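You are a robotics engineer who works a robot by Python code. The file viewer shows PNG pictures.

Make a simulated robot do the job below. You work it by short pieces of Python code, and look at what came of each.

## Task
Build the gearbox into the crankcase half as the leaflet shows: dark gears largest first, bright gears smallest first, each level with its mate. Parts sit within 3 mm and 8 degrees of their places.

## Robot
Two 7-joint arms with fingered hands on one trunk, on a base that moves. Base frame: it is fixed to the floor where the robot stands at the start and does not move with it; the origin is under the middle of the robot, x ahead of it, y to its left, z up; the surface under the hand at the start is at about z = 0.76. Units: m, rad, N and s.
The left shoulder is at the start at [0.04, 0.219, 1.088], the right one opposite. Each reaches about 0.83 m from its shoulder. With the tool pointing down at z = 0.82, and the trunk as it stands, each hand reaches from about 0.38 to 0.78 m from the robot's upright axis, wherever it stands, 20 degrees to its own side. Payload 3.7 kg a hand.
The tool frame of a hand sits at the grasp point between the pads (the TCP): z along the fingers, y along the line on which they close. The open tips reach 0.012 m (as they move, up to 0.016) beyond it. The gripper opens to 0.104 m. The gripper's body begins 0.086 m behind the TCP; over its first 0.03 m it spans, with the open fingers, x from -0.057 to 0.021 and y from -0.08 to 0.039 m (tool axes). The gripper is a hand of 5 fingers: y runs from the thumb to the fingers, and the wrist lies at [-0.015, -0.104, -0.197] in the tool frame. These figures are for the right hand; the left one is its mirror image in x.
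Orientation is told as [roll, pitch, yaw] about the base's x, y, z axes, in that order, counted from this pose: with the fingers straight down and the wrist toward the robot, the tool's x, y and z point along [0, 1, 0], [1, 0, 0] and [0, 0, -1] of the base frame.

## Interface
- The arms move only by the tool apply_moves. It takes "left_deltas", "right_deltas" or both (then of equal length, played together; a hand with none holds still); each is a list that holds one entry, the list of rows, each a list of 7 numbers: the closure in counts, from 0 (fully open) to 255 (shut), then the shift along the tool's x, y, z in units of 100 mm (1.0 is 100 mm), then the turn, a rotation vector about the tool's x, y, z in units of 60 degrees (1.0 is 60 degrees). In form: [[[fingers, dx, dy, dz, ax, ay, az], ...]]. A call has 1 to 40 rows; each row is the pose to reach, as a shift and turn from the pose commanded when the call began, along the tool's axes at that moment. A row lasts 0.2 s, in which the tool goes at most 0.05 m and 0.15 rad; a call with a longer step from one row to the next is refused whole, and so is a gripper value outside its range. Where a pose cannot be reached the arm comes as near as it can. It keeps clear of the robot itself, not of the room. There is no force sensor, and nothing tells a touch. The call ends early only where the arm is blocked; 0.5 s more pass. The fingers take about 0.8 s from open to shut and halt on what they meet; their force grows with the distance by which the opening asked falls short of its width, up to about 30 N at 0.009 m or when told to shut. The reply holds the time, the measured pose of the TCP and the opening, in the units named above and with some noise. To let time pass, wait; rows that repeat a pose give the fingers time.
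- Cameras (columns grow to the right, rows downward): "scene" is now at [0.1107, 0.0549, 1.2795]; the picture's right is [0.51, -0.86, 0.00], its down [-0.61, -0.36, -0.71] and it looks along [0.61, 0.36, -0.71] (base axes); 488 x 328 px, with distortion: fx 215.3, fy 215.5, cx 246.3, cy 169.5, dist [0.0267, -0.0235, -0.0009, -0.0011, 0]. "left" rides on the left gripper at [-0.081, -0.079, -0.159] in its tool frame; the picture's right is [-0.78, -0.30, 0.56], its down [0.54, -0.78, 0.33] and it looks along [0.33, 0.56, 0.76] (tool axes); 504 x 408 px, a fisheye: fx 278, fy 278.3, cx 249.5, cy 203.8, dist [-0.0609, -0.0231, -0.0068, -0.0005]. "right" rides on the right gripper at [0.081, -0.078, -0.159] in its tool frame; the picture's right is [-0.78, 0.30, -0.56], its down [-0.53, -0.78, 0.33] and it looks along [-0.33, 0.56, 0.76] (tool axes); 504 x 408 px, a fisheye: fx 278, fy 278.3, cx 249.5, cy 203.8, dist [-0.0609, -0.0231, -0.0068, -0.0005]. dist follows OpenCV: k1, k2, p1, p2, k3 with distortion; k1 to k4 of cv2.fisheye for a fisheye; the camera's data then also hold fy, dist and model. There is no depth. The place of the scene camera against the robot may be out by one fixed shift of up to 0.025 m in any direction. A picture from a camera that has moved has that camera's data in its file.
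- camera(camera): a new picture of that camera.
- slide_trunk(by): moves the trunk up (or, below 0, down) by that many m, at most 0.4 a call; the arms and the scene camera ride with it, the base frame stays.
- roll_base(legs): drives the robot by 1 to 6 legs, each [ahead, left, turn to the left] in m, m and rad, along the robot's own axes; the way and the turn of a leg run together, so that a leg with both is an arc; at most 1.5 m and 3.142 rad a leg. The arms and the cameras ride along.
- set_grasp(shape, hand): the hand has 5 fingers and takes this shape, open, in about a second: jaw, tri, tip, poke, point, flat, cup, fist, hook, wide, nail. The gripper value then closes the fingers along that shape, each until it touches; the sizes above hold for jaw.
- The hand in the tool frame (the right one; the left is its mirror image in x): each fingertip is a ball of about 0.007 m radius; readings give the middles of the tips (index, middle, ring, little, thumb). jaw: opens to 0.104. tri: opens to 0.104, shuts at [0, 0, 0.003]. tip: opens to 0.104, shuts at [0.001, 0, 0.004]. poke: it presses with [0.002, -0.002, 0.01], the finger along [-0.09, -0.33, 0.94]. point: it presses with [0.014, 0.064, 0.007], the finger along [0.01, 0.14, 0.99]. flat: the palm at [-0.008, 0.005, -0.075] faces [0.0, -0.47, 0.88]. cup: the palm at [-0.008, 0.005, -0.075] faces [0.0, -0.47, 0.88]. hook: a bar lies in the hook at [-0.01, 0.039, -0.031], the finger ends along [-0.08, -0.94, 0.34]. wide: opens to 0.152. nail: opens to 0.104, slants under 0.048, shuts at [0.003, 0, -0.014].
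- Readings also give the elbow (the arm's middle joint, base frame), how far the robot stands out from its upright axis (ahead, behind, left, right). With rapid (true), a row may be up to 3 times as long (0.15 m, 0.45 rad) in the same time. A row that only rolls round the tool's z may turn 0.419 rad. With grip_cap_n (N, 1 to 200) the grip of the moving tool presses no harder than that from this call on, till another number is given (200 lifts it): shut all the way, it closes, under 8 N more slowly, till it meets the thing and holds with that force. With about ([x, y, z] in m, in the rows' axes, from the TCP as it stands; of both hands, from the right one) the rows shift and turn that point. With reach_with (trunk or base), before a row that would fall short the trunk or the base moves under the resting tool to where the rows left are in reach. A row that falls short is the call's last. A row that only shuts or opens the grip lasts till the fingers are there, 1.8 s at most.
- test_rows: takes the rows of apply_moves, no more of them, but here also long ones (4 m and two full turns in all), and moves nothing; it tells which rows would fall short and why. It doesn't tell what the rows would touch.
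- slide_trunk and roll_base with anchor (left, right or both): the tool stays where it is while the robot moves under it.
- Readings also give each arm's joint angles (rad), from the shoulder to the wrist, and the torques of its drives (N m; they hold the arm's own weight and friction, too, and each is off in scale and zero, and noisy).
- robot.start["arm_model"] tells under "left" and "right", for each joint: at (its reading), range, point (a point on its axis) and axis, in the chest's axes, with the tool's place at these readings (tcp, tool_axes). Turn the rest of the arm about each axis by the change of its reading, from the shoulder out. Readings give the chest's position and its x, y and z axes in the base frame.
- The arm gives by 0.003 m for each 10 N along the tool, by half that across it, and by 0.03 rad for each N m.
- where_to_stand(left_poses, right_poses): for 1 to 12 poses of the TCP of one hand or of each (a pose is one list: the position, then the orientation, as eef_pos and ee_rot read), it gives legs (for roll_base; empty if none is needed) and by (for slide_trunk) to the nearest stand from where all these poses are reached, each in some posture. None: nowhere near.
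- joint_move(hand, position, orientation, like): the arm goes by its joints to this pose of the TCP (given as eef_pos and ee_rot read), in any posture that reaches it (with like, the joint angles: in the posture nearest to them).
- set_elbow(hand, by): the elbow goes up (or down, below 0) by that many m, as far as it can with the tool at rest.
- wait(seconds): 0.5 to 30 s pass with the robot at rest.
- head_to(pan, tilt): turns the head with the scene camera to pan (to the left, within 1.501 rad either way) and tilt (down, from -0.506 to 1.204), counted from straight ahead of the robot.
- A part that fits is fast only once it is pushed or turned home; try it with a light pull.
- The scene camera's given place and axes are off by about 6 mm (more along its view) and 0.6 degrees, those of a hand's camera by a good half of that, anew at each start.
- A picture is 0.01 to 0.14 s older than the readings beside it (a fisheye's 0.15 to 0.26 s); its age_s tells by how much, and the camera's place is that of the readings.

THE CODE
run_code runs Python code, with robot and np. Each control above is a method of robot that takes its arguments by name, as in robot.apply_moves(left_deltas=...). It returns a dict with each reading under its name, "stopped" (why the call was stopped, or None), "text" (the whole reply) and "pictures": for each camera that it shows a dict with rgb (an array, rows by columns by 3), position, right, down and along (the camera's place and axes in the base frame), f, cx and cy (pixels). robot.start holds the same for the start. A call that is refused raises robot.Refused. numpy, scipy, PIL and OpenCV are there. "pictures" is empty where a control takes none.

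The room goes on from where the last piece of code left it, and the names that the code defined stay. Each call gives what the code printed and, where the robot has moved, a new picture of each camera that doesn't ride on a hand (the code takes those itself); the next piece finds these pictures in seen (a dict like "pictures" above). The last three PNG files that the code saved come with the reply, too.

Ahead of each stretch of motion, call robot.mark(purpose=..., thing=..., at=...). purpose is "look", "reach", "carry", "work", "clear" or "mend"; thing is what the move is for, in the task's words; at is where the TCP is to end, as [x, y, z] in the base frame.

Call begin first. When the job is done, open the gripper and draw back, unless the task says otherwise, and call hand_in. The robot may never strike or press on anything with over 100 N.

Request:
begin()

```text
The code runs in /workdir/runs/start0.
time_s: 0.0
left_eef_pos: [0.342, 0.3808, 1.083]
left_ee_rot: [-0.002, 0.002, 0.0]
left_finger_gap: 0.1039
left_shape: jaw
left_fingertips: [[-0.0063, 0.0584, 0.0027], [0.0111, 0.059, 0.0038], [0.0281, 0.0604, 0.0003], [0.0429, 0.057, -0.019], [0.0001, -0.0585, 0.0026]]
left_joint angles: [0.084, 1.569, 0.698, 2.149, 1.644, -1.686, 0.579]
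left_joint torques: [4.63, 11.56, 4.84, -2.08, -0.31, 0.72, -0.11]
left_elbow: [0.0544, 0.5366, 1.0995]
right_eef_pos: [0.536, 0.0239, 1.1045]
right_ee_rot: [-0.001, 0.001, -0.001]
right_finger_gap: 0.1034
right_shape: jaw
right_fingertips: [[0.0059, 0.0585, 0.0028], [-0.01, 0.059, 0.0055], [-0.0279, 0.0592, 0.0002], [-0.0426, 0.0567, -0.019], [0.0006, -0.0591, 0.0023]]
right_joint angles: [1.756, 0.103, -1.093, 1.363, 1.012, -1.847, 1.068]
right_joint torques: [17.01, 0.69, 5.36, 0.44, -0.75, 0.38, -0.06]
right_elbow: [0.3515, -0.2338, 1.154]
trunk travel left (down, up): [-0.325, 0.146]
robot x, y, heading: [0.0001, 0.0015, -0.0]
stands out: [0.612, 0.387, 0.604, 0.305]
chest position: [0.0033, 0.0018, 1.0876]
chest axes: [[1.0, 0.0, -0.0012], [0.0, 1.0, -0.0021], [0.0012, 0.0021, 1.0]]
head pan, tilt: [0.531, 0.782]
at 0 s; pictures: scene
```

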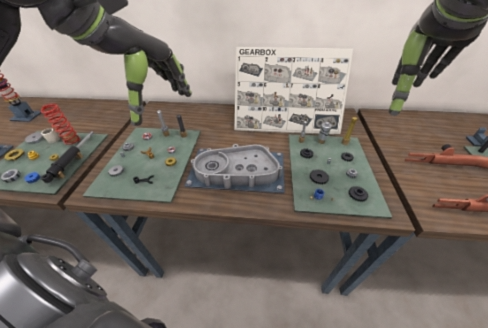

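```python
import numpy as np, cv2, json
from PIL import Image
print(robot.start.keys())
print(robot.start['text'])
print(robot.start['arm_model'])
p=robot.start['pictures']['scene']
print({k:v for k,v in p.items() if k!='rgb'})
def save(img,name,s=1):
    im=Image.fromarray(img)
    if s!=1: im=im.resize((int(im.width*s),int(im.height*s)),Image.BICUBIC)
    im.save(name)
save(p['rgb'],'s0.png',3)
L=robot.camera(camera='left'); R=robot.camera(camera='right')
save(L['pictures']['left']['rgb'],'l0.png',2); save(R['pictures']['right']['rgb'],'r0.png',2)
print({k:v for k,v in L['pictures']['left'].items() if k!='rgb'})
print(L['text'])
```

```text
dict_keys(['stopped', 'text', 'time_s', 'left_eef_pos', 'left_ee_rot', 'left_finger_gap', 'left_shape', 'left_fingertips', 'left_joint angles', 'left_joint torques', 'left_elbow', 'right_eef_pos', 'right_ee_rot', 'right_finger_gap', 'right_shape', 'right_fingertips', 'right_joint angles', 'right_joint torques', 'right_elbow', 'trunk travel left (down, up)', 'robot x, y, heading', 'stands out', 'chest position', 'chest axes', 'head pan, tilt', 'pictures', 'arm_model'])
time_s: 0.0
left_eef_pos: [0.342, 0.3808, 1.083]
left_ee_rot: [-0.002, 0.002, 0.0]
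left_finger_gap: 0.1039
left_shape: jaw
left_fingertips: [[-0.0063, 0.0584, 0.0027], [0.0111, 0.059, 0.0038], [0.0281, 0.0604, 0.0003], [0.0429, 0.057, -0.019], [0.0001, -0.0585, 0.0026]]
left_joint angles: [0.084, 1.569, 0.698, 2.149, 1.644, -1.686, 0.579]
left_joint torques: [4.63, 11.56, 4.84, -2.08, -0.31, 0.72, -0.11]
left_elbow: [0.0544, 0.5366, 1.0995]
right_eef_pos: [0.536, 0.0239, 1.1045]
right_ee_rot: [-0.001, 0.001, -0.001]
right_finger_gap: 0.1034
right_shape: jaw
right_fingertips: [[0.0059, 0.0585, 0.0028], [-0.01, 0.059, 0.0055], [-0.0279, 0.0592, 0.0002], [-0.0426, 0.0567, -0.019], [0.0006, -0.0591, 0.0023]]
right_joint angles: [1.756, 0.103, -1.093, 1.363, 1.012, -1.847, 1.068]
right_joint torques: [17.01, 0.69, 5.36, 0.44, -0.75, 0.38, -0.06]
right_elbow: [0.3515, -0.2338, 1.154]
trunk travel left (down, up): [-0.325, 0.146]
robot x, y, heading: [0.0001, 0.0015, -0.0]
stands out: [0.612, 0.387, 0.604, 0.305]
chest position: [0.0033, 0.0018, 1.0876]
chest axes: [[1.0, 0.0, -0.0012], [0.0, 1.0, -0.0021], [0.0012, 0.0021, 1.0]]
head pan, tilt: [0.531, 0.782]
{'left': {'at': [0.08395, 1.56888, 0.69813, 2.1492, 1.64393, -1.68581, 0.58015], 'range': [[-1.15192, 2.96706], [-0.40143, 2.56563], [-2.56563, 2.56563], [0.03491, 2.51327], [-2.86234, 2.86234], [-2.00713, 2.00713], [-3.00197, 3.00197]], 'point': [[0.0387, 0.1484, 0.0009], [0.0387, 0.2169, 0.0011], [0.0387, 0.3121, 0.0011], [0.0529, 0.5341, 0.0152], [0.1162, 0.4996, 0.0783], [0.2343, 0.3907, 0.196], [0.2675, 0.3908, 0.1521]], 'axis': [[0.0, -1.0, -0.0021], [0.9964, -0.0002, 0.0851], [-0.0002, -1.0, -0.0002], [0.7057, 0.0, -0.7085], [-0.5932, 0.5469, -0.5908], [-0.4379, -0.835, -0.3332], [-0.603, -0.0021, 0.7978]], 'slides': [False, False, False, False, False, False, False], 'tcp': [0.339, 0.3763, -0.0012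], 'tool_axes': [[0.0008, 1.0, 0.0032], [1.0, -0.0008, 0.0014], [0.0014, 0.0032, -1.0]]}, 'right': {'at': [1.75545, 0.10297, -1.0917, 1.36293, 1.01247, -1.84621, 1.06762], 'range': [[-1.15192, 2.96706], [-0.40143, 2.56563], [-2.56563, 2.56563], [0.03491, 2.51327], [-2.86234, 2.86234], [-2.00713, 2.00713], [-3.00197, 3.00197]], 'point': [[0.0387, -0.1529, 0.0003], [0.0387, -0.2214, 0.0002], [0.1317, -0.2312, 0.0177], [0.3488, -0.2365, 0.0679], [0.3873, -0.1633, 0.1163], [0.4283, 0.0043, 0.2158], [0.4615, 0.0044, 0.1719]], 'axis': [[0.0, -1.0, -0.0021], [0.1848, 0.002, -0.9828], [0.9776, -0.1031, 0.1837], [-0.2106, -0.4603, 0.8624], [0.2061, 0.8415, 0.4995], [0.699, -0.4838, 0.5267], [0.6029, 0.0026, -0.7978]], 'slides': [False, False, False, False, False, False, False], 'tcp': [0.533, 0.0199, 0.0187], 'tool_axes': [[-0.0002, 1.0, 0.0031], [1.0, 0.0002, 0.0014], [0.0014, 0.0031, -1.0]]}}
{'position': array([0.1107, 0.0549, 1.2795]), 'right': array([ 0.506 , -0.8626,  0.0012]), 'down': array([-0.6086, -0.358 , -0.7081]), 'along': array([ 0.6112,  0.3576, -0.7061]), 'f': 215.3, 'cx': 246.3, 'cy': 169.5, 'fy': 215.5, 'dist': array([ 0.0267, -0.0235, -0.0009, -0.0011,  0.    ]), 'model': 'radial', 'age_s': 0.04}
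{'position': array([0.2629, 0.2995, 1.2426]), 'right': array([-0.2965, -0.7764, -0.5562]), 'down': array([-0.7763,  0.5352, -0.3332]), 'along': array([ 0.5563,  0.333 , -0.7614]), 'f': 278.0, 'cx': 249.5, 'cy': 203.8, 'fy': 278.3, 'dist': array([-0.0609, -0.0231, -0.0068, -0.0005]), 'model': 'fisheye', 'age_s': 0.183}
taken
at 0 s; pictures: s0.png, l0.png, r0.png
```

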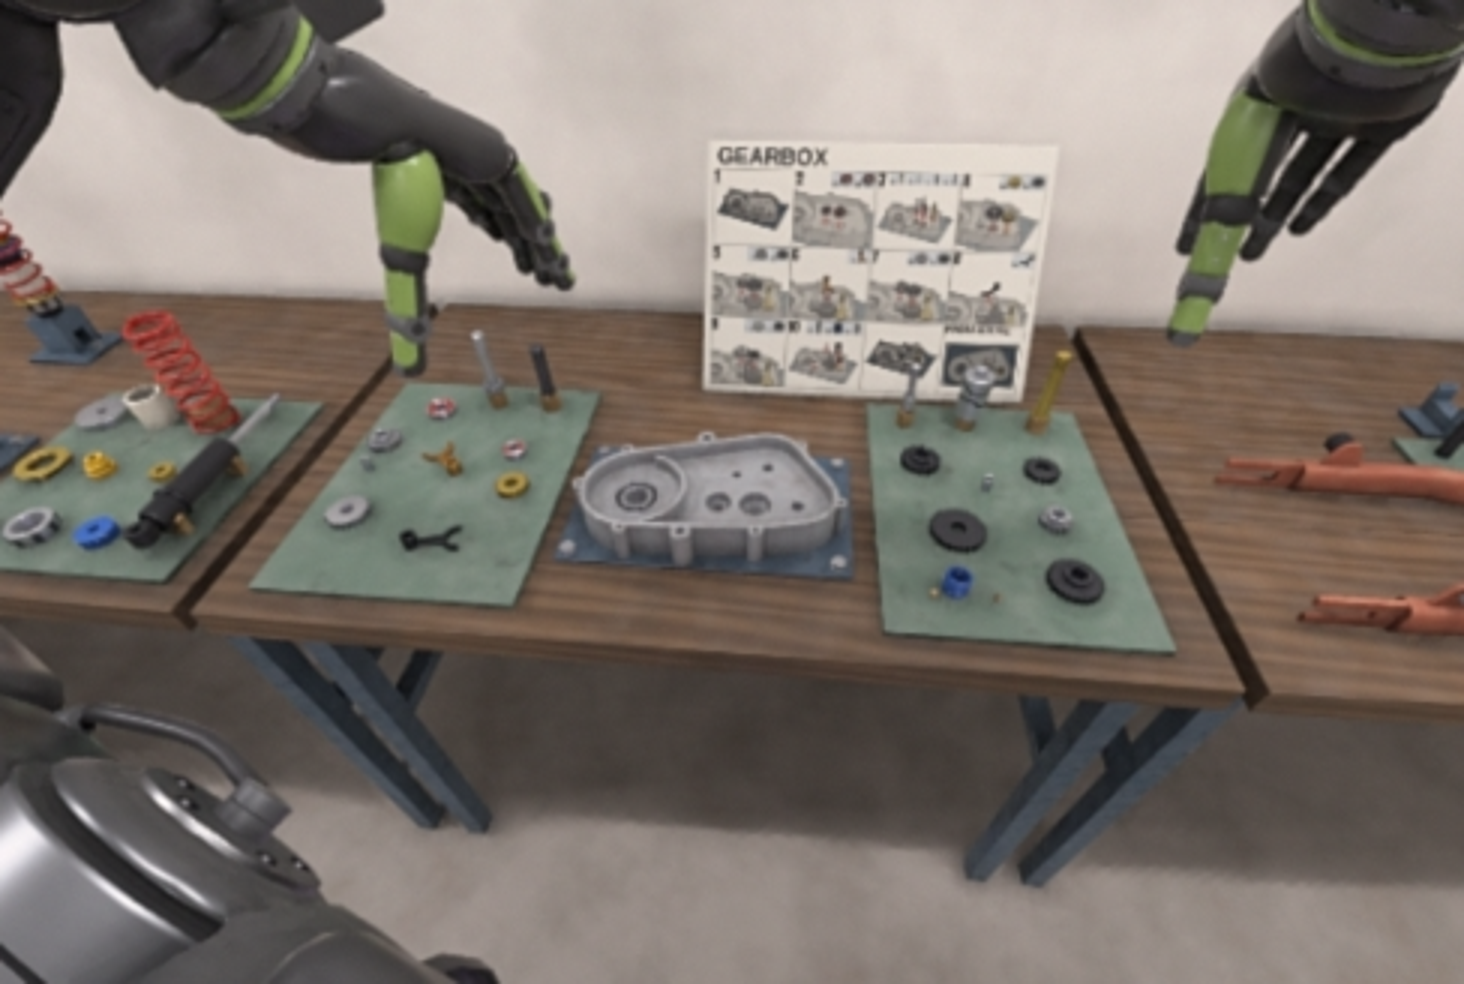

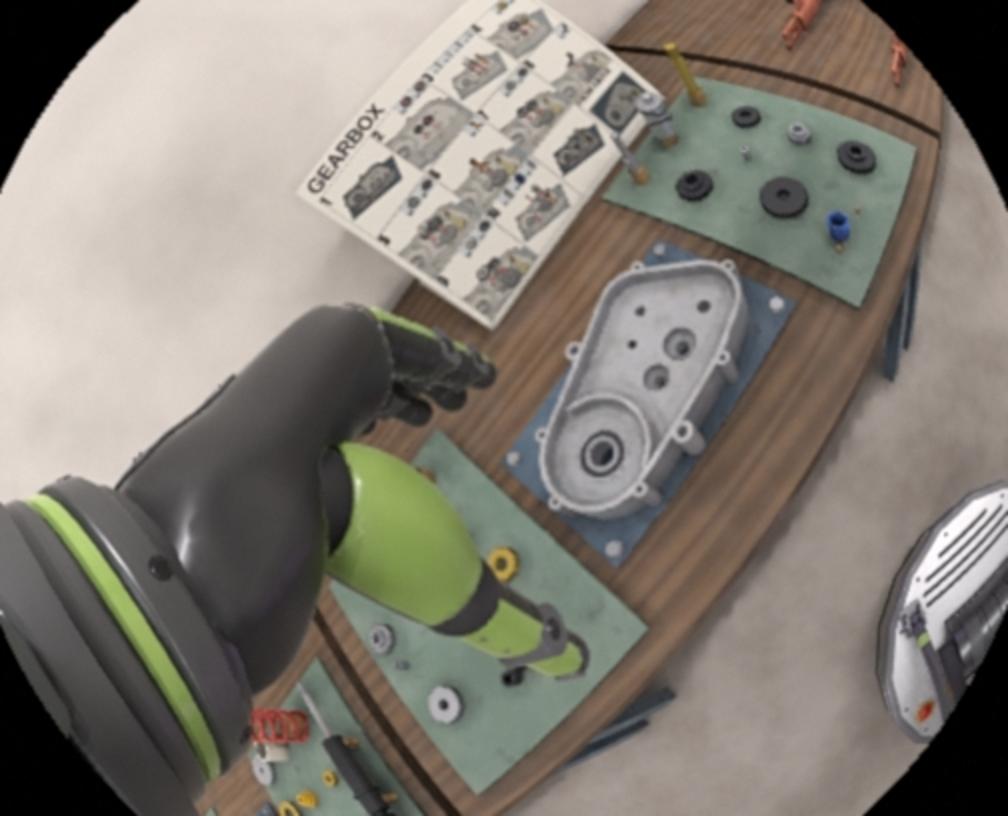

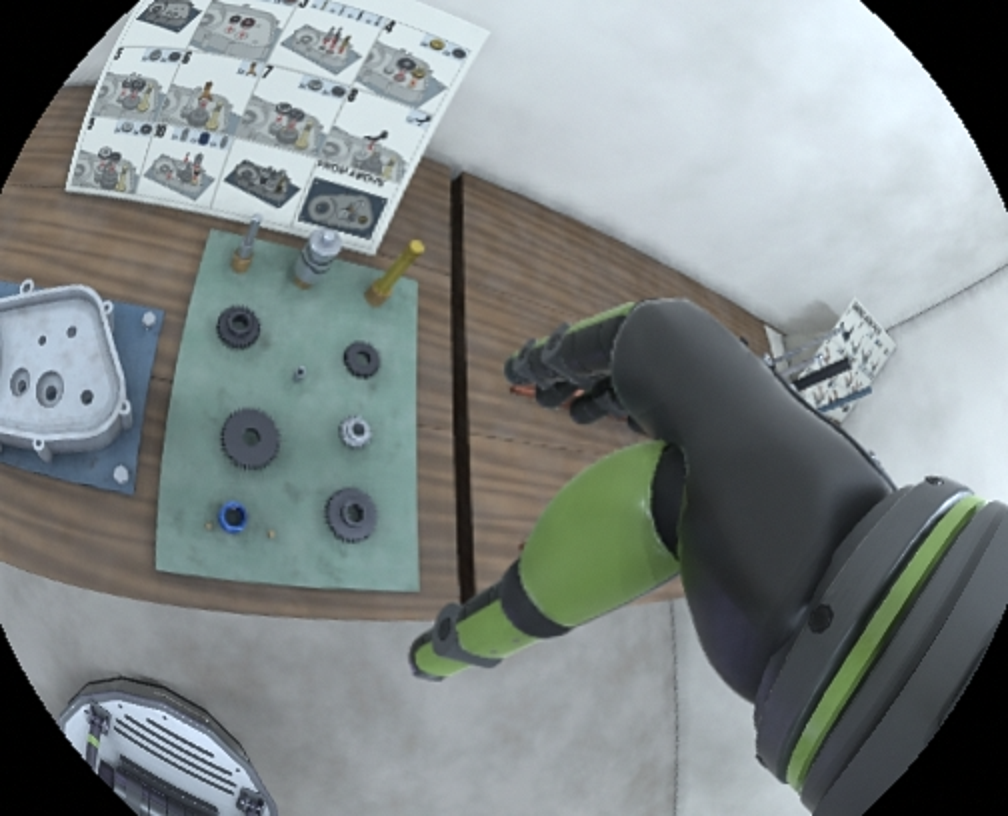

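```python
import pickle
lib='''
import numpy as np, cv2, pickle, os
from PIL import Image, ImageDraw
from scipy.spatial.transform import Rotation as Rot
def save(img,name,s=1):
    im=Image.fromarray(img)
    if s!=1: im=im.resize((int(im.width*s),int(im.height*s)),Image.BICUBIC)
    im.save(name)
def Kmat(p): return np.array([[p['f'],0,p['cx']],[0,p['fy'],p['cy']],[0,0,1.]])
def camR(p): return np.array([p['right'],p['down'],p['along']]).T
def rays(p,uv):
    uv=np.array(uv,float).reshape(-1,2)
    if p['model']=='fisheye':
        x=(uv[:,0]-p['cx'])/p['f']; y=(uv[:,1]-p['cy'])/p['fy']
        td=np.hypot(x,y); th=td.copy(); k=p['dist']
        for i in range(30):
            f=th*(1+k[0]*th**2+k[1]*th**4+k[2]*th**6+k[3]*th**8)-td
            df=1+3*k[0]*th**2+5*k[1]*th**4+7*k[2]*th**6+9*k[3]*th**8
            th=np.clip(th-f/np.maximum(df,0.1),0,1.6)
        s=np.sin(th)/np.maximum(td,1e-9)
        d=np.stack([x*s,y*s,np.cos(th)],1)
    else:
        n=cv2.undistortPoints(uv.reshape(-1,1,2),Kmat(p),np.array(p['dist'])).reshape(-1,2)
        d=np.c_[n,np.ones(len(n))]
    d=d@camR(p).T
    return d/np.linalg.norm(d,axis=1,keepdims=True)
def proj(p,P):
    P=np.array(P,float).reshape(-1,3)
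    c=(P-p['position'])@camR(p)
    k=p['dist']
    if p['model']=='fisheye':
        r=np.hypot(c[:,0],c[:,1]); th=np.arctan2(r,c[:,2])
        td=th*(1+k[0]*th**2+k[1]*th**4+k[2]*th**6+k[3]*th**8)
        td=np.where(th>1.5,1e3,td)
        s=td/np.maximum(r,1e-12)
        return np.stack([p['cx']+p['f']*c[:,0]*s,p['cy']+p['fy']*c[:,1]*s],1)
    x=c[:,0]/c[:,2]; y=c[:,1]/c[:,2]; r2=x*x+y*y
    rad=1+k[0]*r2+k[1]*r2*r2+k[4]*r2**3
    xd=x*rad+2*k[2]*x*y+k[3]*(r2+2*x*x); yd=y*rad+k[2]*(r2+2*y*y)+2*k[3]*x*y
    return np.stack([p['cx']+p['f']*xd,p['cy']+p['fy']*yd],1)
def onz(p,uv,z):
    d=rays(p,uv); t=(z-p['position'][2])/d[:,2]
    r=p['position']+d*t[:,None]
    return r[0] if len(r)==1 else r
def tri(obs):
    A=np.zeros((3,3)); b=np.zeros(3)
    for p,uv in obs:
        d=rays(p,uv)[0]; M=np.eye(3)-np.outer(d,d); A+=M; b+=M@p['position']
    X=np.linalg.solve(A,b)
    return X,[np.round(proj(p,X)[0]-np.array(uv),1).tolist() for p,uv in obs]
def warp(p,O,U,V,w,h,interp=cv2.INTER_CUBIC):
    # picture of plane O+u*U+v*V, u,v in pixel units
    uu,vv=np.meshgrid(np.arange(w),np.arange(h))
    P=np.array(O)[None]+uu.reshape(-1,1)*np.array(U)[None]+vv.reshape(-1,1)*np.array(V)[None]
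    q=proj(p,P).astype(np.float32).reshape(h,w,2)
    return cv2.remap(p['rgb'],q[...,0],q[...,1],interp)
def crop(p,u0,v0,u1,v1,s=6,grid=10,name=None,pts=None):
    img=p['rgb'] if isinstance(p,dict) else p
    w=int((u1-u0)*s); h=int((v1-v0)*s)
    uu,vv=np.meshgrid(u0+np.arange(w)/s,v0+np.arange(h)/s)
    out=cv2.remap(img,uu.astype(np.float32),vv.astype(np.float32),cv2.INTER_CUBIC)
    im=Image.fromarray(out); d=ImageDraw.Draw(im)
    if grid:
        for u in range(int(np.ceil(u0/grid))*grid,int(u1),grid):
            x=(u-u0)*s; d.line([(x,0),(x,8)],fill=(255,255,0)); d.text((x+2,8),str(u),fill=(255,255,0))
            for v in range(int(np.ceil(v0/grid))*grid,int(v1),grid):
                y=(v-v0)*s; d.point([(x,y),(x+1,y),(x-1,y),(x,y+1),(x,y-1)],fill=(255,255,0))
        for v in range(int(np.ceil(v0/grid))*grid,int(v1),grid):
            y=(v-v0)*s; d.line([(0,y),(8,y)],fill=(255,255,0)); d.text((10,y-5),str(v),fill=(255,255,0))
    if pts is not None:
        for q in np.array(pts).reshape(-1,2):
            x=(q[0]-u0)*s; y=(q[1]-v0)*s; d.ellipse([x-1.2,y-1.2,x+1.2,y+1.2],fill=(255,0,0))
    if name: im.save(name)
    return np.array(im)
'''
open('lib.py','w').write(lib); exec(lib)
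S0=robot.start['pictures']['scene']; L0=L['pictures']['left']; R0=R['pictures']['right']
pts={
'plate NR bolt':[(S0,(838/3,562/3)),(L0,(776/2,303/2)),(R0,(121/2,474/2))],
'plate FR bolt':[(S0,(837/3,463/3)),(L0,(659/2,248/2)),(R0,(149/2,319/2))],
'plate NL bolt':[(S0,(567/3,547/3)),(L0,(613/2,549/2))],
'matR NL':[(S0,(884/3,633/3)),(L0,(861/2,303/2)),(R0,(156/2,570/2))],
'matR NR':[(S0,(1174/3,651/3)),(L0,(915/2,152/2)),(R0,(419/2,591/2))],
'matR FL':[(S0,(867/3,404/3)),(L0,(604/2,198/2)),(R0,(210/2,230/2))],
'matL NL':[(S0,(252/3,586/3)),(L0,(478/2,793/2))],
'matL NR':[(S0,(515/3,603/3)),(L0,(647/2,629/2))],
'matL FR':[(S0,(600/3,392/3)),(L0,(438/2,430/2))],
'leaf BL':[(S0,(703/3,389/3)),(L0,(492/2,328/2)),(R0,(67/2,189/2))],
'leaf TL':[(S0,(706/3,141/3)),(L0,(297/2,191/2))],
'leaf TR':[(S0,(1060/3,146/3)),(R0,(490/2,30/2))],
'leaf BR':[(S0,(1023/3,401/3)),(R0,(377/2,253/2))],
'yellow top':[(S0,(1063/3,356/3)),(L0,(671/2,47/2)),(R0,(416/2,246/2))],
'bigbearing':[(S0,(635/3,497/3)),(L0,(601/2,453/2))],
}
for k,v in pts.items():
    v=[(p,(uv[0]-.4,uv[1]-.4)) for p,uv in v]
    X,e=tri(v); print(k,X.round(4),e)
```

```text
plate NR bolt [0.5282 0.1949 0.7743] [[-3.4, 0.0], [-0.8, -2.6], [3.3, 2.6]]
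plate FR bolt [0.6642 0.2578 0.7786] [[-2.9, 0.1], [-0.7, -2.4], [2.6, 2.3]]
plate NL bolt [0.4105 0.4498 0.7632] [[-1.7, 0.6], [0.4, -2.9]]
matR NL [0.4736 0.1235 0.773 ] [[-3.8, -0.7], [-1.1, -1.6], [4.7, 3.6]]
matR NR [ 0.5849 -0.1094  0.7655] [[-5.9, 1.8], [-1.1, -3.2], [3.9, 1.3]]
matR FL [0.785  0.271  0.7804] [[-2.8, 0.8], [-1.6, -3.2], [2.1, 2.6]]
matL NL [0.2145 0.6917 0.7595] [[-1.6, -0.1], [0.9, -1.3]]
matL NR [0.3276 0.4478 0.7616] [[-2.7, 0.7], [1.0, -4.1]]
matL FR [0.6351 0.5852 0.7774] [[-1.4, 0.9], [-0.1, -2.8]]
leaf BL [0.7219 0.4785 0.7718] [[-1.5, 0.1], [-1.5, -2.2], [0.5, 2.3]]
leaf TL [0.8404 0.5328 1.0331] [[-0.6, 1.9], [-1.4, -2.0]]
leaf TR [0.9604 0.1565 1.0596] [[-2.4, -0.4], [3.2, 2.1]]
leaf BR [0.8861 0.0988 0.7906] [[-2.7, -0.5], [3.8, 2.0]]
yellow top [0.8412 0.0733 0.8797] [[-3.7, 1.7], [-1.7, -2.5], [3.5, 2.3]]
bigbearing [0.4926 0.4172 0.7845] [[-1.2, 0.7], [-0.0, -2.5]]
at 0 s; pictures: none, as the robot has not moved
```

```python
def rect4(p,corners,w,h):
    # corners TL,TR,BR,BL in pixels -> homography on rays
    d=rays(p,corners); c=d.mean(0); c/=np.linalg.norm(c)
    a=np.cross(c,[0,0,1.]); a/=np.linalg.norm(a); b=np.cross(c,a); B=np.array([a,b,c])
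    n=d@B.T; n=n[:,:2]/n[:,2:]
    H=cv2.getPerspectiveTransform(np.float32([[0,0],[w,0],[w,h],[0,h]]),np.float32(n))
    uu,vv=np.meshgrid(np.arange(w),np.arange(h))
    q=np.stack([uu,vv,np.ones_like(uu)],-1).reshape(-1,3)@H.T
    q=q/q[:,2:]
    P=p['position']+q@B
    m=proj(p,P).astype(np.float32).reshape(h,w,2)
    return cv2.remap(p['rgb'],m[...,0],m[...,1],cv2.INTER_CUBIC)
th=np.radians(24.8); ex=np.array([np.cos(th),np.sin(th),0]); ey=np.array([-np.sin(th),np.cos(th),0]); ez=np.array([0,0,1.])
BL=onz(R0,(33.3,94.3),0.765); BR=onz(R0,(188.1,126.2),0.765)
print(BL,BR,np.linalg.norm(BR-BL),BL@ex,BL@ey,BR@ex,BR@ey)
d=rays(R0,(244.6,14.6))[0]
# TR lies in the vertical plane through BR along ex
t=((BR-R0['position'])@ey)/(d@ey); TR=R0['position']+t*d; print(TR,TR@ex,np.linalg.norm(TR-BR))
TL=BL+TR-BR
save(warp(R0,TL,(TR-TL)/1400,(BL-TL)/1000,1400,1000),'leaf0.png')
O=ex*0.92+ey*0.58+ez*0.765
save(warp(R0,O,-ey*0.0007,-ex*0.0007,1400,720),'topR.png')
save(warp(L0,O,-ey*0.0007,-ex*0.0007,1400,720),'topL.png')
```

```text
[0.72918183 0.49055999 0.765     ] [0.90731353 0.10869483 0.765     ] 0.42136908348424124 0.8677012539383009 0.13946247787680657 0.8692310617161504 -0.28190382856512086
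[1.04944275 0.17436775 1.02357419] 1.0257994134933748 0.3022817585087781
at 0 s; pictures: leaf0.png, topR.png, topL.png
```

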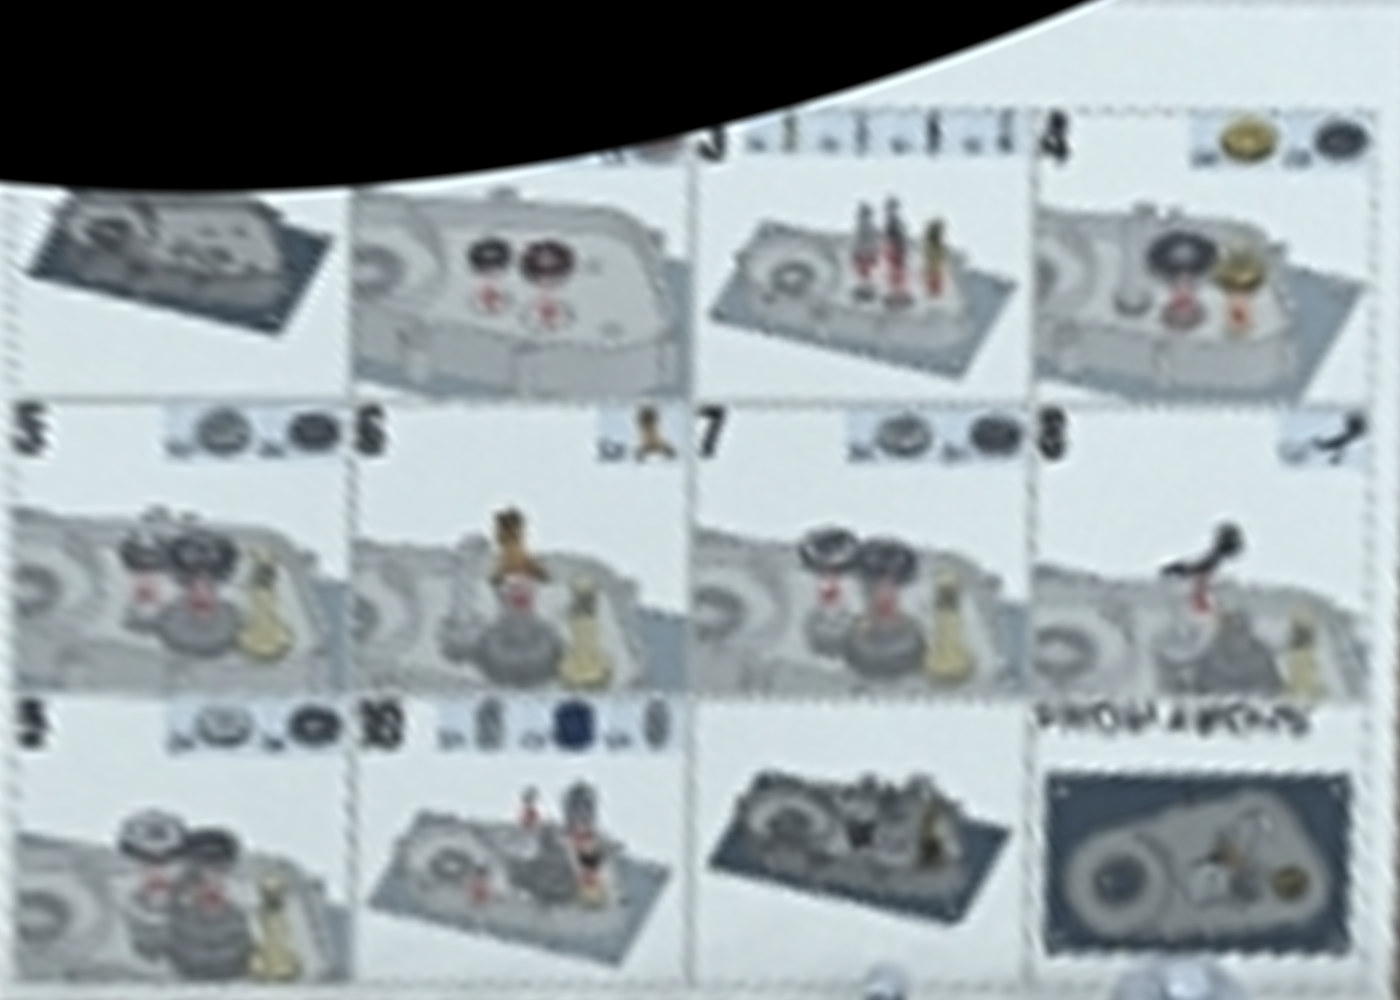

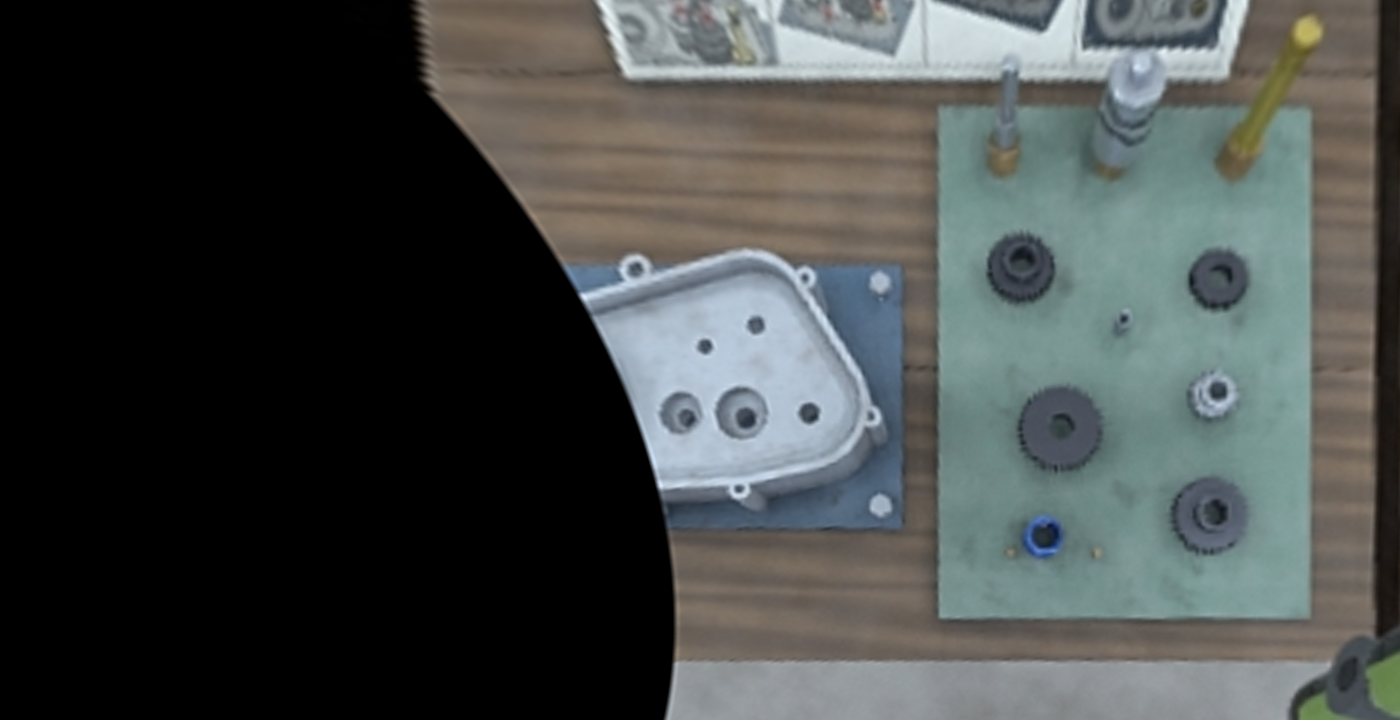

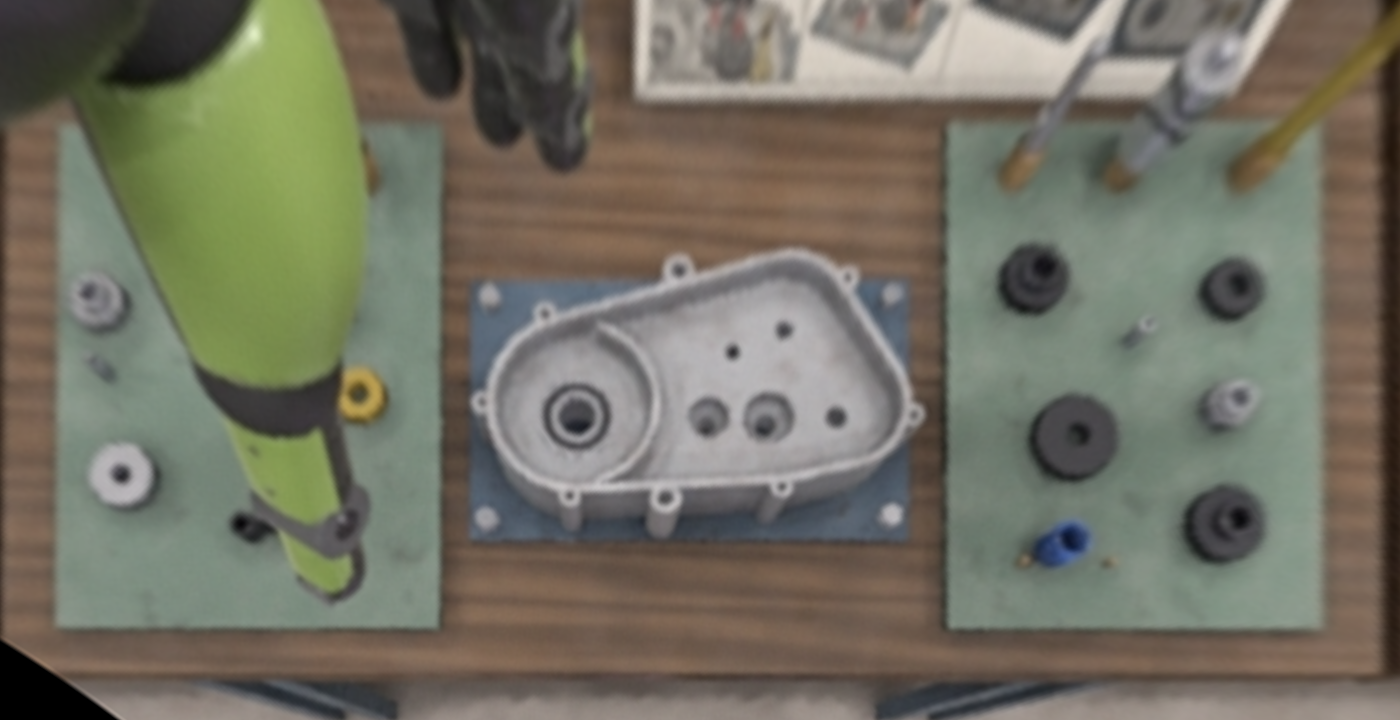

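```python
lib2='''
R0tool=np.array([[0,1,0],[1,0,0],[0,0,-1.]]).T
def rpy2R(r): return Rot.from_euler('xyz',r).as_matrix()@R0tool
def R2rpy(R): return Rot.from_matrix(R@R0tool.T).as_euler('xyz')
def fk(hand,q,full=False):
    m=AM[hand]; R=np.eye(3); t=np.zeros(3); pts=[]; axs=[]
    for i in range(7):
        a=np.array(m['axis'][i]); a=a/np.linalg.norm(a); p=np.array(m['point'][i])
        pts.append(R@p+t); axs.append(R@a)
        Ri=Rot.from_rotvec(a*(q[i]-m['at'][i])).as_matrix()
        t=t+R@(p-Ri@p); R=R@Ri
    P=R@np.array(m['tcp'])+t; Rt=R@np.array(m['tool_axes']).T
    if full: return P,Rt,np.array(pts),np.array(axs)
    return P,Rt
def ik(hand,P,Rt,q0,it=150):
    m=AM[hand]; rg=np.array(m['range']); q=np.array(q0,float); mid=rg.mean(1); half=(rg[:,1]-rg[:,0])/2
    for k in range(it):
        p,R,pts,axs=fk(hand,q,True)
        e=np.r_[P-p,0.3*Rot.from_matrix(Rt@R.T).as_rotvec()]
        J=np.r_[np.cross(axs,p-pts).T,0.3*axs.T]
        Jp=J.T@np.linalg.inv(J@J.T+1e-4*np.eye(6))
        g=-((q-mid)/half)**5*0.3 if k<it-15 else np.zeros(7)
        dq=Jp@e+(np.eye(7)-Jp@J)@g
        dq*=min(1,0.2/np.abs(dq).max())
        q=np.clip(q+dq,rg[:,0]+0.02,rg[:,1]-0.02)
    return q,np.linalg.norm(e),np.minimum(q-rg[:,0],rg[:,1]-q).min()
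'''
open('lib2.py','w').write(lib2); AM=robot.start['arm_model']; exec(lib2)
Xb,Yb=0.135,0.085
def tst(hand,X,Y,z,yaw):
    P=np.array([X-Xb-0.003,Y-Yb,z-1.0876]); q,e,mg=ik(hand,P,rpy2R([0,0,np.radians(yaw)]),AM[hand]['at'],80)
    return '%4d:%s%.2f'%(yaw,'ok' if e<0.002 else 'NO',mg)
for nm,h,X,Y,z in [('work','right',0.63,0.05,0.80),('work hi','right',0.63,0.05,0.95),('work','left',0.63,0.09,0.80),('work hi','left',0.63,0.09,0.95),('kick','right',0.80,-0.285,0.85),('kick hi','right',0.80,-0.285,0.97),('blue','right',0.54,-0.15,0.78),('gear','right',0.56,-0.27,0.78),('fork','left',0.55,0.37,0.77),('gearL','left',0.58,0.50,0.77),('shaft','left',0.80,0.41,0.85),('bear','left',0.77,0.46,0.77)]:
    print(nm,h,[tst(h,X,Y,z,y) for y in (-90,-60,-30,0,30,60,90)])
# base outline from hand cameras
print(onz(L0,(440,305),0.25),onz(L0,(440,305),0.35),onz(R0,(60,340),0.25),onz(R0,(60,340),0.35))
for u in [(977,879),(1032,884),(430,826),(480,830)]:
    P=onz(S0,np.array(u)/3,0.0); print(P@ex,P@ey)
```

```text
work right [' -90:ok0.20', ' -60:ok0.27', ' -30:ok0.36', '   0:ok0.55', '  30:ok0.67', '  60:ok0.81', '  90:ok0.80']
work hi right [' -90:ok0.14', ' -60:ok0.29', ' -30:ok0.41', '   0:ok0.57', '  30:ok0.64', '  60:ok0.79', '  90:ok0.65']
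work left [' -90:NO0.02', ' -60:NO0.02', ' -30:NO0.02', '   0:NO0.02', '  30:NO0.02', '  60:NO0.02', '  90:NO0.02']
work hi left [' -90:NO0.02', ' -60:NO0.02', ' -30:NO0.02', '   0:NO0.02', '  30:NO0.02', '  60:NO0.02', '  90:NO0.02']
kick right [' -90:ok0.13', ' -60:ok0.53', ' -30:ok0.77', '   0:ok0.95', '  30:ok0.71', '  60:NO0.02', '  90:NO0.22']
kick hi right [' -90:NO0.15', ' -60:ok0.43', ' -30:ok0.63', '   0:ok0.77', '  30:ok0.67', '  60:NO0.23', '  90:NO0.02']
blue right [' -90:ok0.08', ' -60:ok0.16', ' -30:ok0.22', '   0:ok0.20', '  30:ok0.31', '  60:ok0.50', '  90:ok0.71']
gear right [' -90:ok0.16', ' -60:ok0.30', ' -30:ok0.34', '   0:ok0.40', '  30:ok0.57', '  60:ok0.80', '  90:ok0.61']
fork left [' -90:ok0.68', ' -60:ok0.63', ' -30:ok0.42', '   0:ok0.29', '  30:ok0.05', '  60:NO0.02', '  90:NO0.02']
gearL left [' -90:ok0.48', ' -60:ok0.73', ' -30:ok0.81', '   0:ok0.61', '  30:ok0.52', '  60:ok0.13', '  90:ok0.04']
shaft left [' -90:NO0.02', ' -60:NO0.02', ' -30:NO0.02', '   0:NO0.02', '  30:NO0.02', '  60:NO0.02', '  90:NO0.02']
bear left [' -90:NO0.02', ' -60:NO0.02', ' -30:NO0.02', '   0:NO0.02', '  30:NO0.02', '  60:NO0.02', '  90:NO0.02']
[0.18522338 0.20891355 0.25      ] [0.19304895 0.21803972 0.35      ] [0.25359123 0.14949106 0.25      ] [0.27383113 0.14523473 0.35      ]
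0.5154407473757291 -0.38510944184390916
0.5168021894838111 -0.48065920993023276
0.5075576257332235 0.6189954318127399
0.5095772739617487 0.5236222595486484
at 0 s; pictures: none, as the robot has not moved
```

```python
Xb,Yb=0.13,0.085
D=Xb*ex+Yb*ey; a=th/2
v=Rot.from_euler('z',-a).apply(D)*a/np.sin(a)
robot.mark(purpose='reach',thing='crankcase half and its parts',at=((Xb+0.342)*ex+(Yb+0.381)*ey+1.083*ez).tolist())
r=robot.roll_base(legs=[[float(v[0]),float(v[1]),float(th)]])
print(r['text'])
r=robot.head_to(pan=0.0,tilt=0.75)
print(r['text'])
```

```text
time_s: 2.1
left_eef_pos: [0.2403, 0.622, 1.0831]
left_ee_rot: [-0.003, 0.003, 0.425]
left_finger_gap: 0.1039
left_shape: jaw
left_fingertips: [[-0.0063, 0.0584, 0.0027], [0.0111, 0.059, 0.0038], [0.0281, 0.0604, 0.0003], [0.0429, 0.057, -0.019], [0.0001, -0.0585, 0.0026]]
left_joint angles: [0.084, 1.569, 0.696, 2.147, 1.644, -1.684, 0.579]
left_joint torques: [4.89, 12.27, 4.68, -1.69, -0.17, 0.71, -0.07]
left_elbow: [-0.0859, 0.6424, 1.1004]
right_eef_pos: [0.5639, 0.3752, 1.103]
right_ee_rot: [-0.003, 0.003, 0.423]
right_finger_gap: 0.1034
right_shape: jaw
right_fingertips: [[0.0059, 0.0585, 0.0028], [-0.01, 0.059, 0.0055], [-0.0279, 0.0592, 0.0002], [-0.0426, 0.0567, -0.019], [0.0006, -0.0591, 0.0023]]
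right_joint angles: [1.756, 0.101, -1.093, 1.36, 1.012, -1.847, 1.066]
right_joint torques: [16.91, 1.71, 6.2, 0.69, -0.57, 0.23, -0.03]
right_elbow: [0.4957, 0.0638, 1.15]
trunk travel left (down, up): [-0.325, 0.146]
robot x, y, heading: [0.0844, 0.1313, 0.424]
stands out: [0.612, 0.387, 0.605, 0.303]
chest position: [0.0845, 0.1359, 1.0871]
chest axes: [[0.9115, 0.4112, -0.0017], [-0.4112, 0.9115, -0.0029], [0.0003, 0.0033, 1.0]]
head pan, tilt: [0.531, 0.782]
time_s: 3.5
left_eef_pos: [0.2406, 0.6202, 1.0825]
left_ee_rot: [-0.002, 0.002, 0.423]
left_finger_gap: 0.1039
left_shape: jaw
left_fingertips: [[-0.0063, 0.0584, 0.0027], [0.0111, 0.059, 0.0038], [0.0281, 0.0604, 0.0003], [0.0429, 0.057, -0.019], [0.0001, -0.0585, 0.0026]]
left_joint angles: [0.084, 1.569, 0.696, 2.149, 1.644, -1.686, 0.579]
left_joint torques: [4.42, 12.01, 4.64, -1.81, -0.29, 0.75, -0.09]
left_elbow: [-0.0873, 0.6418, 1.1031]
right_eef_pos: [0.5632, 0.3753, 1.1033]
right_ee_rot: [-0.002, 0.001, 0.423]
right_finger_gap: 0.1034
right_shape: jaw
right_fingertips: [[0.0059, 0.0585, 0.0028], [-0.01, 0.059, 0.0055], [-0.0279, 0.0592, 0.0002], [-0.0426, 0.0567, -0.019], [0.0006, -0.0591, 0.0023]]
right_joint angles: [1.756, 0.101, -1.093, 1.36, 1.012, -1.847, 1.066]
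right_joint torques: [17.36, 0.9, 5.45, 0.23, -0.62, 0.41, -0.05]
right_elbow: [0.4957, 0.0638, 1.15]
trunk travel left (down, up): [-0.325, 0.146]
robot x, y, heading: [0.0844, 0.1313, 0.424]
stands out: [0.612, 0.387, 0.604, 0.304]
chest position: [0.087, 0.1347, 1.0885]
chest axes: [[0.9116, 0.4111, -0.0012], [-0.4111, 0.9116, -0.0021], [0.0003, 0.0024, 1.0]]
head pan, tilt: [0.0, 0.75]
at 3 s; pictures: scene
```

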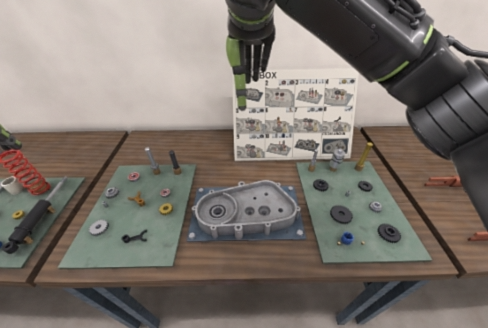

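```python
S1=seen['scene']
rs=[robot.camera(camera='right') for i in range(6)]
print(rs[0].keys())
for x in rs: 
    p=x['pictures']['right']; print(p['position'],p['along'],p['right'],p['age_s'],x.get('time_s'),x.get('right_eef_pos'))
ls=[robot.camera(camera='left') for i in range(6)]
for x in ls: 
    p=x['pictures']['left']; print(p['position'],p['along'],p['right'],p['age_s'])
def avg(ps):
    q=dict(ps[0]); q['rgb']=np.mean([p['rgb'] for p in ps],0).round().astype(np.uint8)
    q['position']=np.mean([p['position'] for p in ps],0)
    M=np.mean([camR(p) for p in ps],0); U,_,Vt=np.linalg.svd(M); M=U@Vt
    q['right'],q['down'],q['along']=M.T
    return q
R1=avg([x['pictures']['right'] for x in rs]); L1=avg([x['pictures']['left'] for x in ls])
print(np.std([x['pictures']['right']['rgb'].astype(float) for x in rs],0).mean(),np.std([x['pictures']['left']['rgb'].astype(float) for x in ls],0).mean())
save(R1['rgb'],'r1.png',2.5); save(L1['rgb'],'l1.png',2.5)
```

```text
dict_keys(['stopped', 'text', 'taken', 'pictures'])
[0.4597 0.4178 1.2634] [ 0.6428 -0.0773 -0.7621] [ 0.5904 -0.584   0.5572] 0.226 None None
[0.4597 0.4178 1.2634] [ 0.6428 -0.0773 -0.7621] [ 0.5904 -0.584   0.5572] 0.226 None None
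[0.4597 0.4178 1.2634] [ 0.6428 -0.0773 -0.7621] [ 0.5904 -0.584   0.5572] 0.226 None None
[0.4597 0.4178 1.2634] [ 0.6428 -0.0773 -0.7621] [ 0.5904 -0.584   0.5572] 0.226 None None
[0.4597 0.4178 1.2634] [ 0.6428 -0.0773 -0.7621] [ 0.5904 -0.584   0.5572] 0.226 None None
[0.4597 0.4178 1.2634] [ 0.6428 -0.0773 -0.7621] [ 0.5904 -0.584   0.5572] 0.226 None None
[0.202  0.5141 1.2424] [ 0.3694  0.5306 -0.7629] [ 0.0481 -0.8308 -0.5546] 0.174
[0.202  0.5141 1.2424] [ 0.3694  0.5306 -0.7629] [ 0.0481 -0.8308 -0.5546] 0.174
[0.202  0.5141 1.2424] [ 0.3694  0.5306 -0.7629] [ 0.0481 -0.8308 -0.5546] 0.174
[0.202  0.5141 1.2424] [ 0.3694  0.5306 -0.7629] [ 0.0481 -0.8308 -0.5546] 0.174
[0.202  0.5141 1.2424] [ 0.3694  0.5306 -0.7629] [ 0.0481 -0.8308 -0.5546] 0.174
[0.202  0.5141 1.2424] [ 0.3694  0.5306 -0.7629] [ 0.0481 -0.8308 -0.5546] 0.174
4.434394744353352 5.525771017500524
at 3 s; pictures: r1.png, l1.png
```

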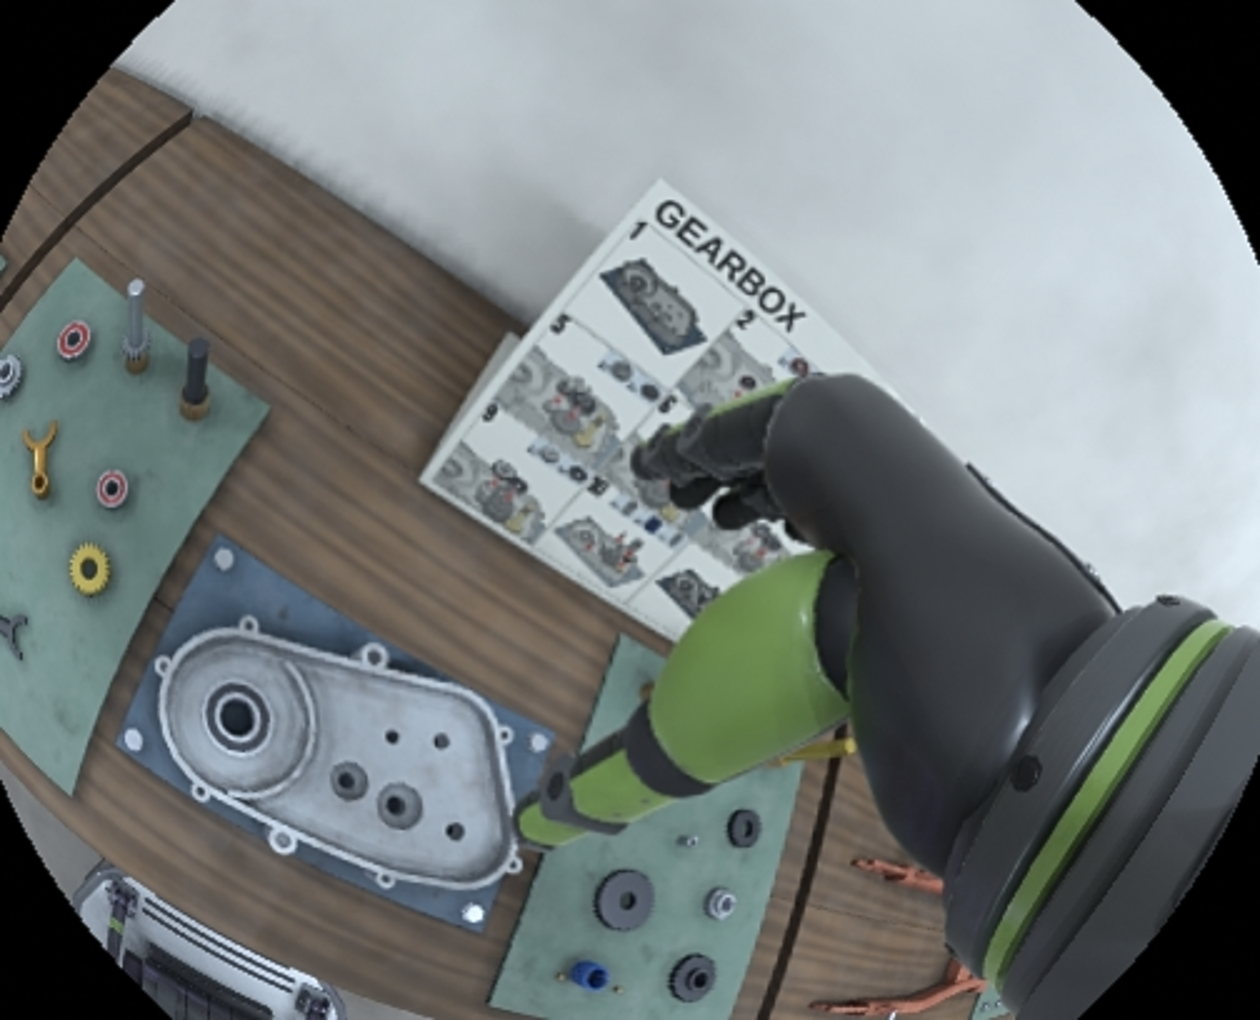

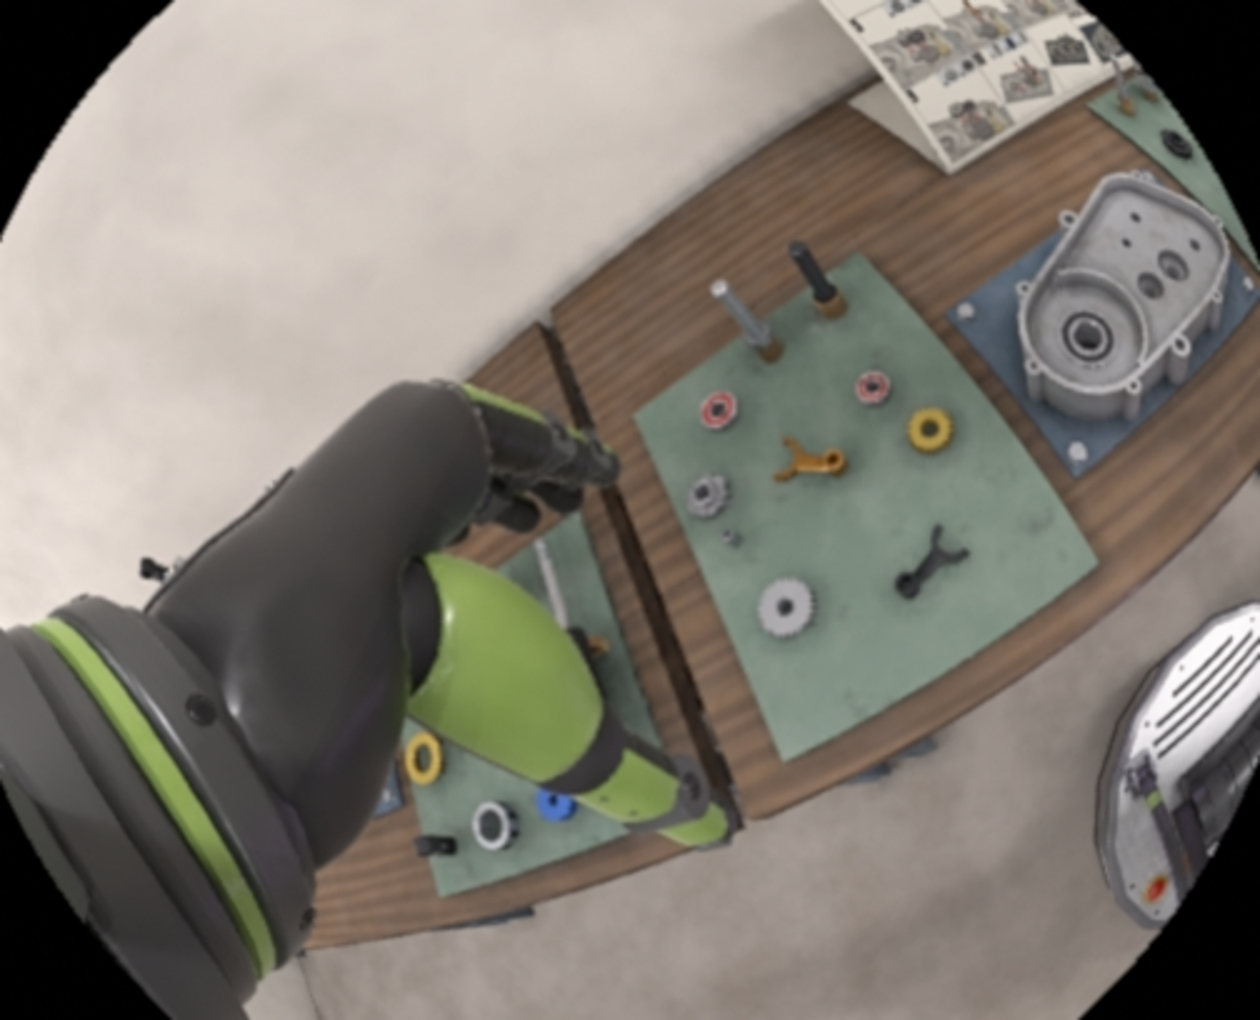

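```python
lib3='''
TH=np.radians(24.8); RW=Rot.from_euler('z',TH).as_matrix()   # W -> base
def toW(p):
    q=dict(p)
    for k in ('position','right','down','along'): q[k]=RW.T@np.array(p[k])
    M=camR(q); U,_,Vt=np.linalg.svd(M); q['right'],q['down'],q['along']=(U@Vt).T
    return q
def avg(ps):
    q=dict(ps[0]); f=np.mean([p['rgb'] for p in ps],0); q['rgbf']=f.astype(np.float32); q['rgb']=f.round().astype(np.uint8)
    q['position']=np.mean([p['position'] for p in ps],0)
    M=np.mean([camR(p) for p in ps],0); U,_,Vt=np.linalg.svd(M); M=U@Vt
    q['right'],q['down'],q['along']=M.T
    return q
def poseW(r,h): return RW.T@np.array(r[h+'_eef_pos']), RW.T@rpy2R(r[h+'_ee_rot'])
def Rw(roll=0,pitch=0,yaw=0): return rpy2R(np.radians([roll,pitch,yaw]))
def mark(purpose,thing,P): robot.mark(purpose=purpose,thing=thing,at=[float(x) for x in RW@np.array(P)])
'''
open('lib3.py','w').write(lib3); exec(lib3)
PIC={}
def reg(name,p,h,r):
    q=toW(p); q['cam']=h
    if h!='scene': q['tcp']=poseW(r,h); q['q']=r[h+'_joint angles']; q['tips']=r[h+'_fingertips']; q['shape']=r[h+'_shape']
    PIC[name]=q; return q
reg('L0',L0,'left',robot.start); reg('R0',R0,'right',robot.start); reg('L1',L1,'left',r); reg('R1',R1,'right',r); reg('S0',S0,'scene',r); reg('S1',S1,'scene',r)
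for n in ('L0','L1','R0','R1'):
    p=PIC[n]; P,Rt=p['tcp']; print(n,(Rt.T@(p['position']-P)).round(4),(Rt.T@camR(p)).T.round(4).tolist())
g=lambda n,u,v,s:(PIC[n],((u+.5)/s-.5,(v+.5)/s-.5))
for k,v in {'BL':[g('R0',67,189,2),g('R1',420,482,2.5),g('L0',492,328,2),g('L1',950,173,2.5)],
 'TL':[g('R1',661,179,2.5),g('L0',297,191,2)],
 'bright shaft top':[g('R1',136,287,2.5),g('L1',719,288,2.5)],
 'dark shaft top':[g('R1',199,344,2.5),g('L1',797,246,2.5)],
 'kick top':[g('R1',850,746,2.5),g('R0',416,246,2),g('L0',671,47,2)],
 'matL FR':[g('R1',270,408,2.5),g('L1',862,254,2.5),g('L0',438,430,2)],
 'matR NL':[g('R1',489,1005,2.5),g('R0',156,570,2),g('L0',861,303,2)],
 'wall/table':[g('R1',197,116,2.5),g('L1',548,315,2.5)]}.items():
    X,e=tri(v); print(k,X.round(4),e)
print(poseW(r,'left')[0],poseW(r,'right')[0])
```

```text
L0 [-0.0816 -0.0794 -0.1593] [[-0.7753, -0.2954, 0.5583], [0.5358, -0.7756, 0.3336], [0.3345, 0.5578, 0.7596]]
L1 [-0.0812 -0.0791 -0.1596] [[-0.7762, -0.2961, 0.5567], [0.535, -0.7765, 0.3329], [0.3337, 0.5562, 0.7611]]
R0 [ 0.0823 -0.0777 -0.1579] [[-0.776, 0.2964, -0.5567], [-0.5357, -0.7756, 0.3338], [-0.3329, 0.5573, 0.7607]]
R1 [ 0.0809 -0.0771 -0.1602] [[-0.776, 0.2981, -0.5559], [-0.5358, -0.7765, 0.3316], [-0.3328, 0.5552, 0.7622]]
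BL [0.8614 0.1377 0.763 ] [[-0.5, 2.6], [1.8, 1.7], [-2.3, 0.4], [-1.3, -0.6]]
TL [1.0562 0.133  1.0009] [[1.5, 0.6], [-0.4, 1.1]]
bright shaft top [0.7978 0.4019 0.8707] [[-0.1, 2.5], [-2.1, -0.7]]
dark shaft top [0.7965 0.3315 0.8608] [[0.1, 3.1], [-2.5, -0.8]]
kick top [ 0.8014 -0.2858  0.8684] [[0.8, 0.6], [0.5, 2.4], [-2.3, 0.4]]
matL FR [0.8374 0.2761 0.7607] [[1.1, 3.9], [-1.9, 0.5], [-1.7, -0.3]]
matR NL [ 0.4838 -0.0801  0.7656] [[2.3, 1.6], [1.3, 1.9], [-3.3, 2.3]]
wall/table [1.0576 0.5915 0.7651] [[-0.5, 2.4], [-2.3, -0.9]]
[0.47855544 0.46208342 1.0825    ] [0.66868064 0.10445347 1.1033    ]
at 3 s; pictures: none, as the robot has not moved
```

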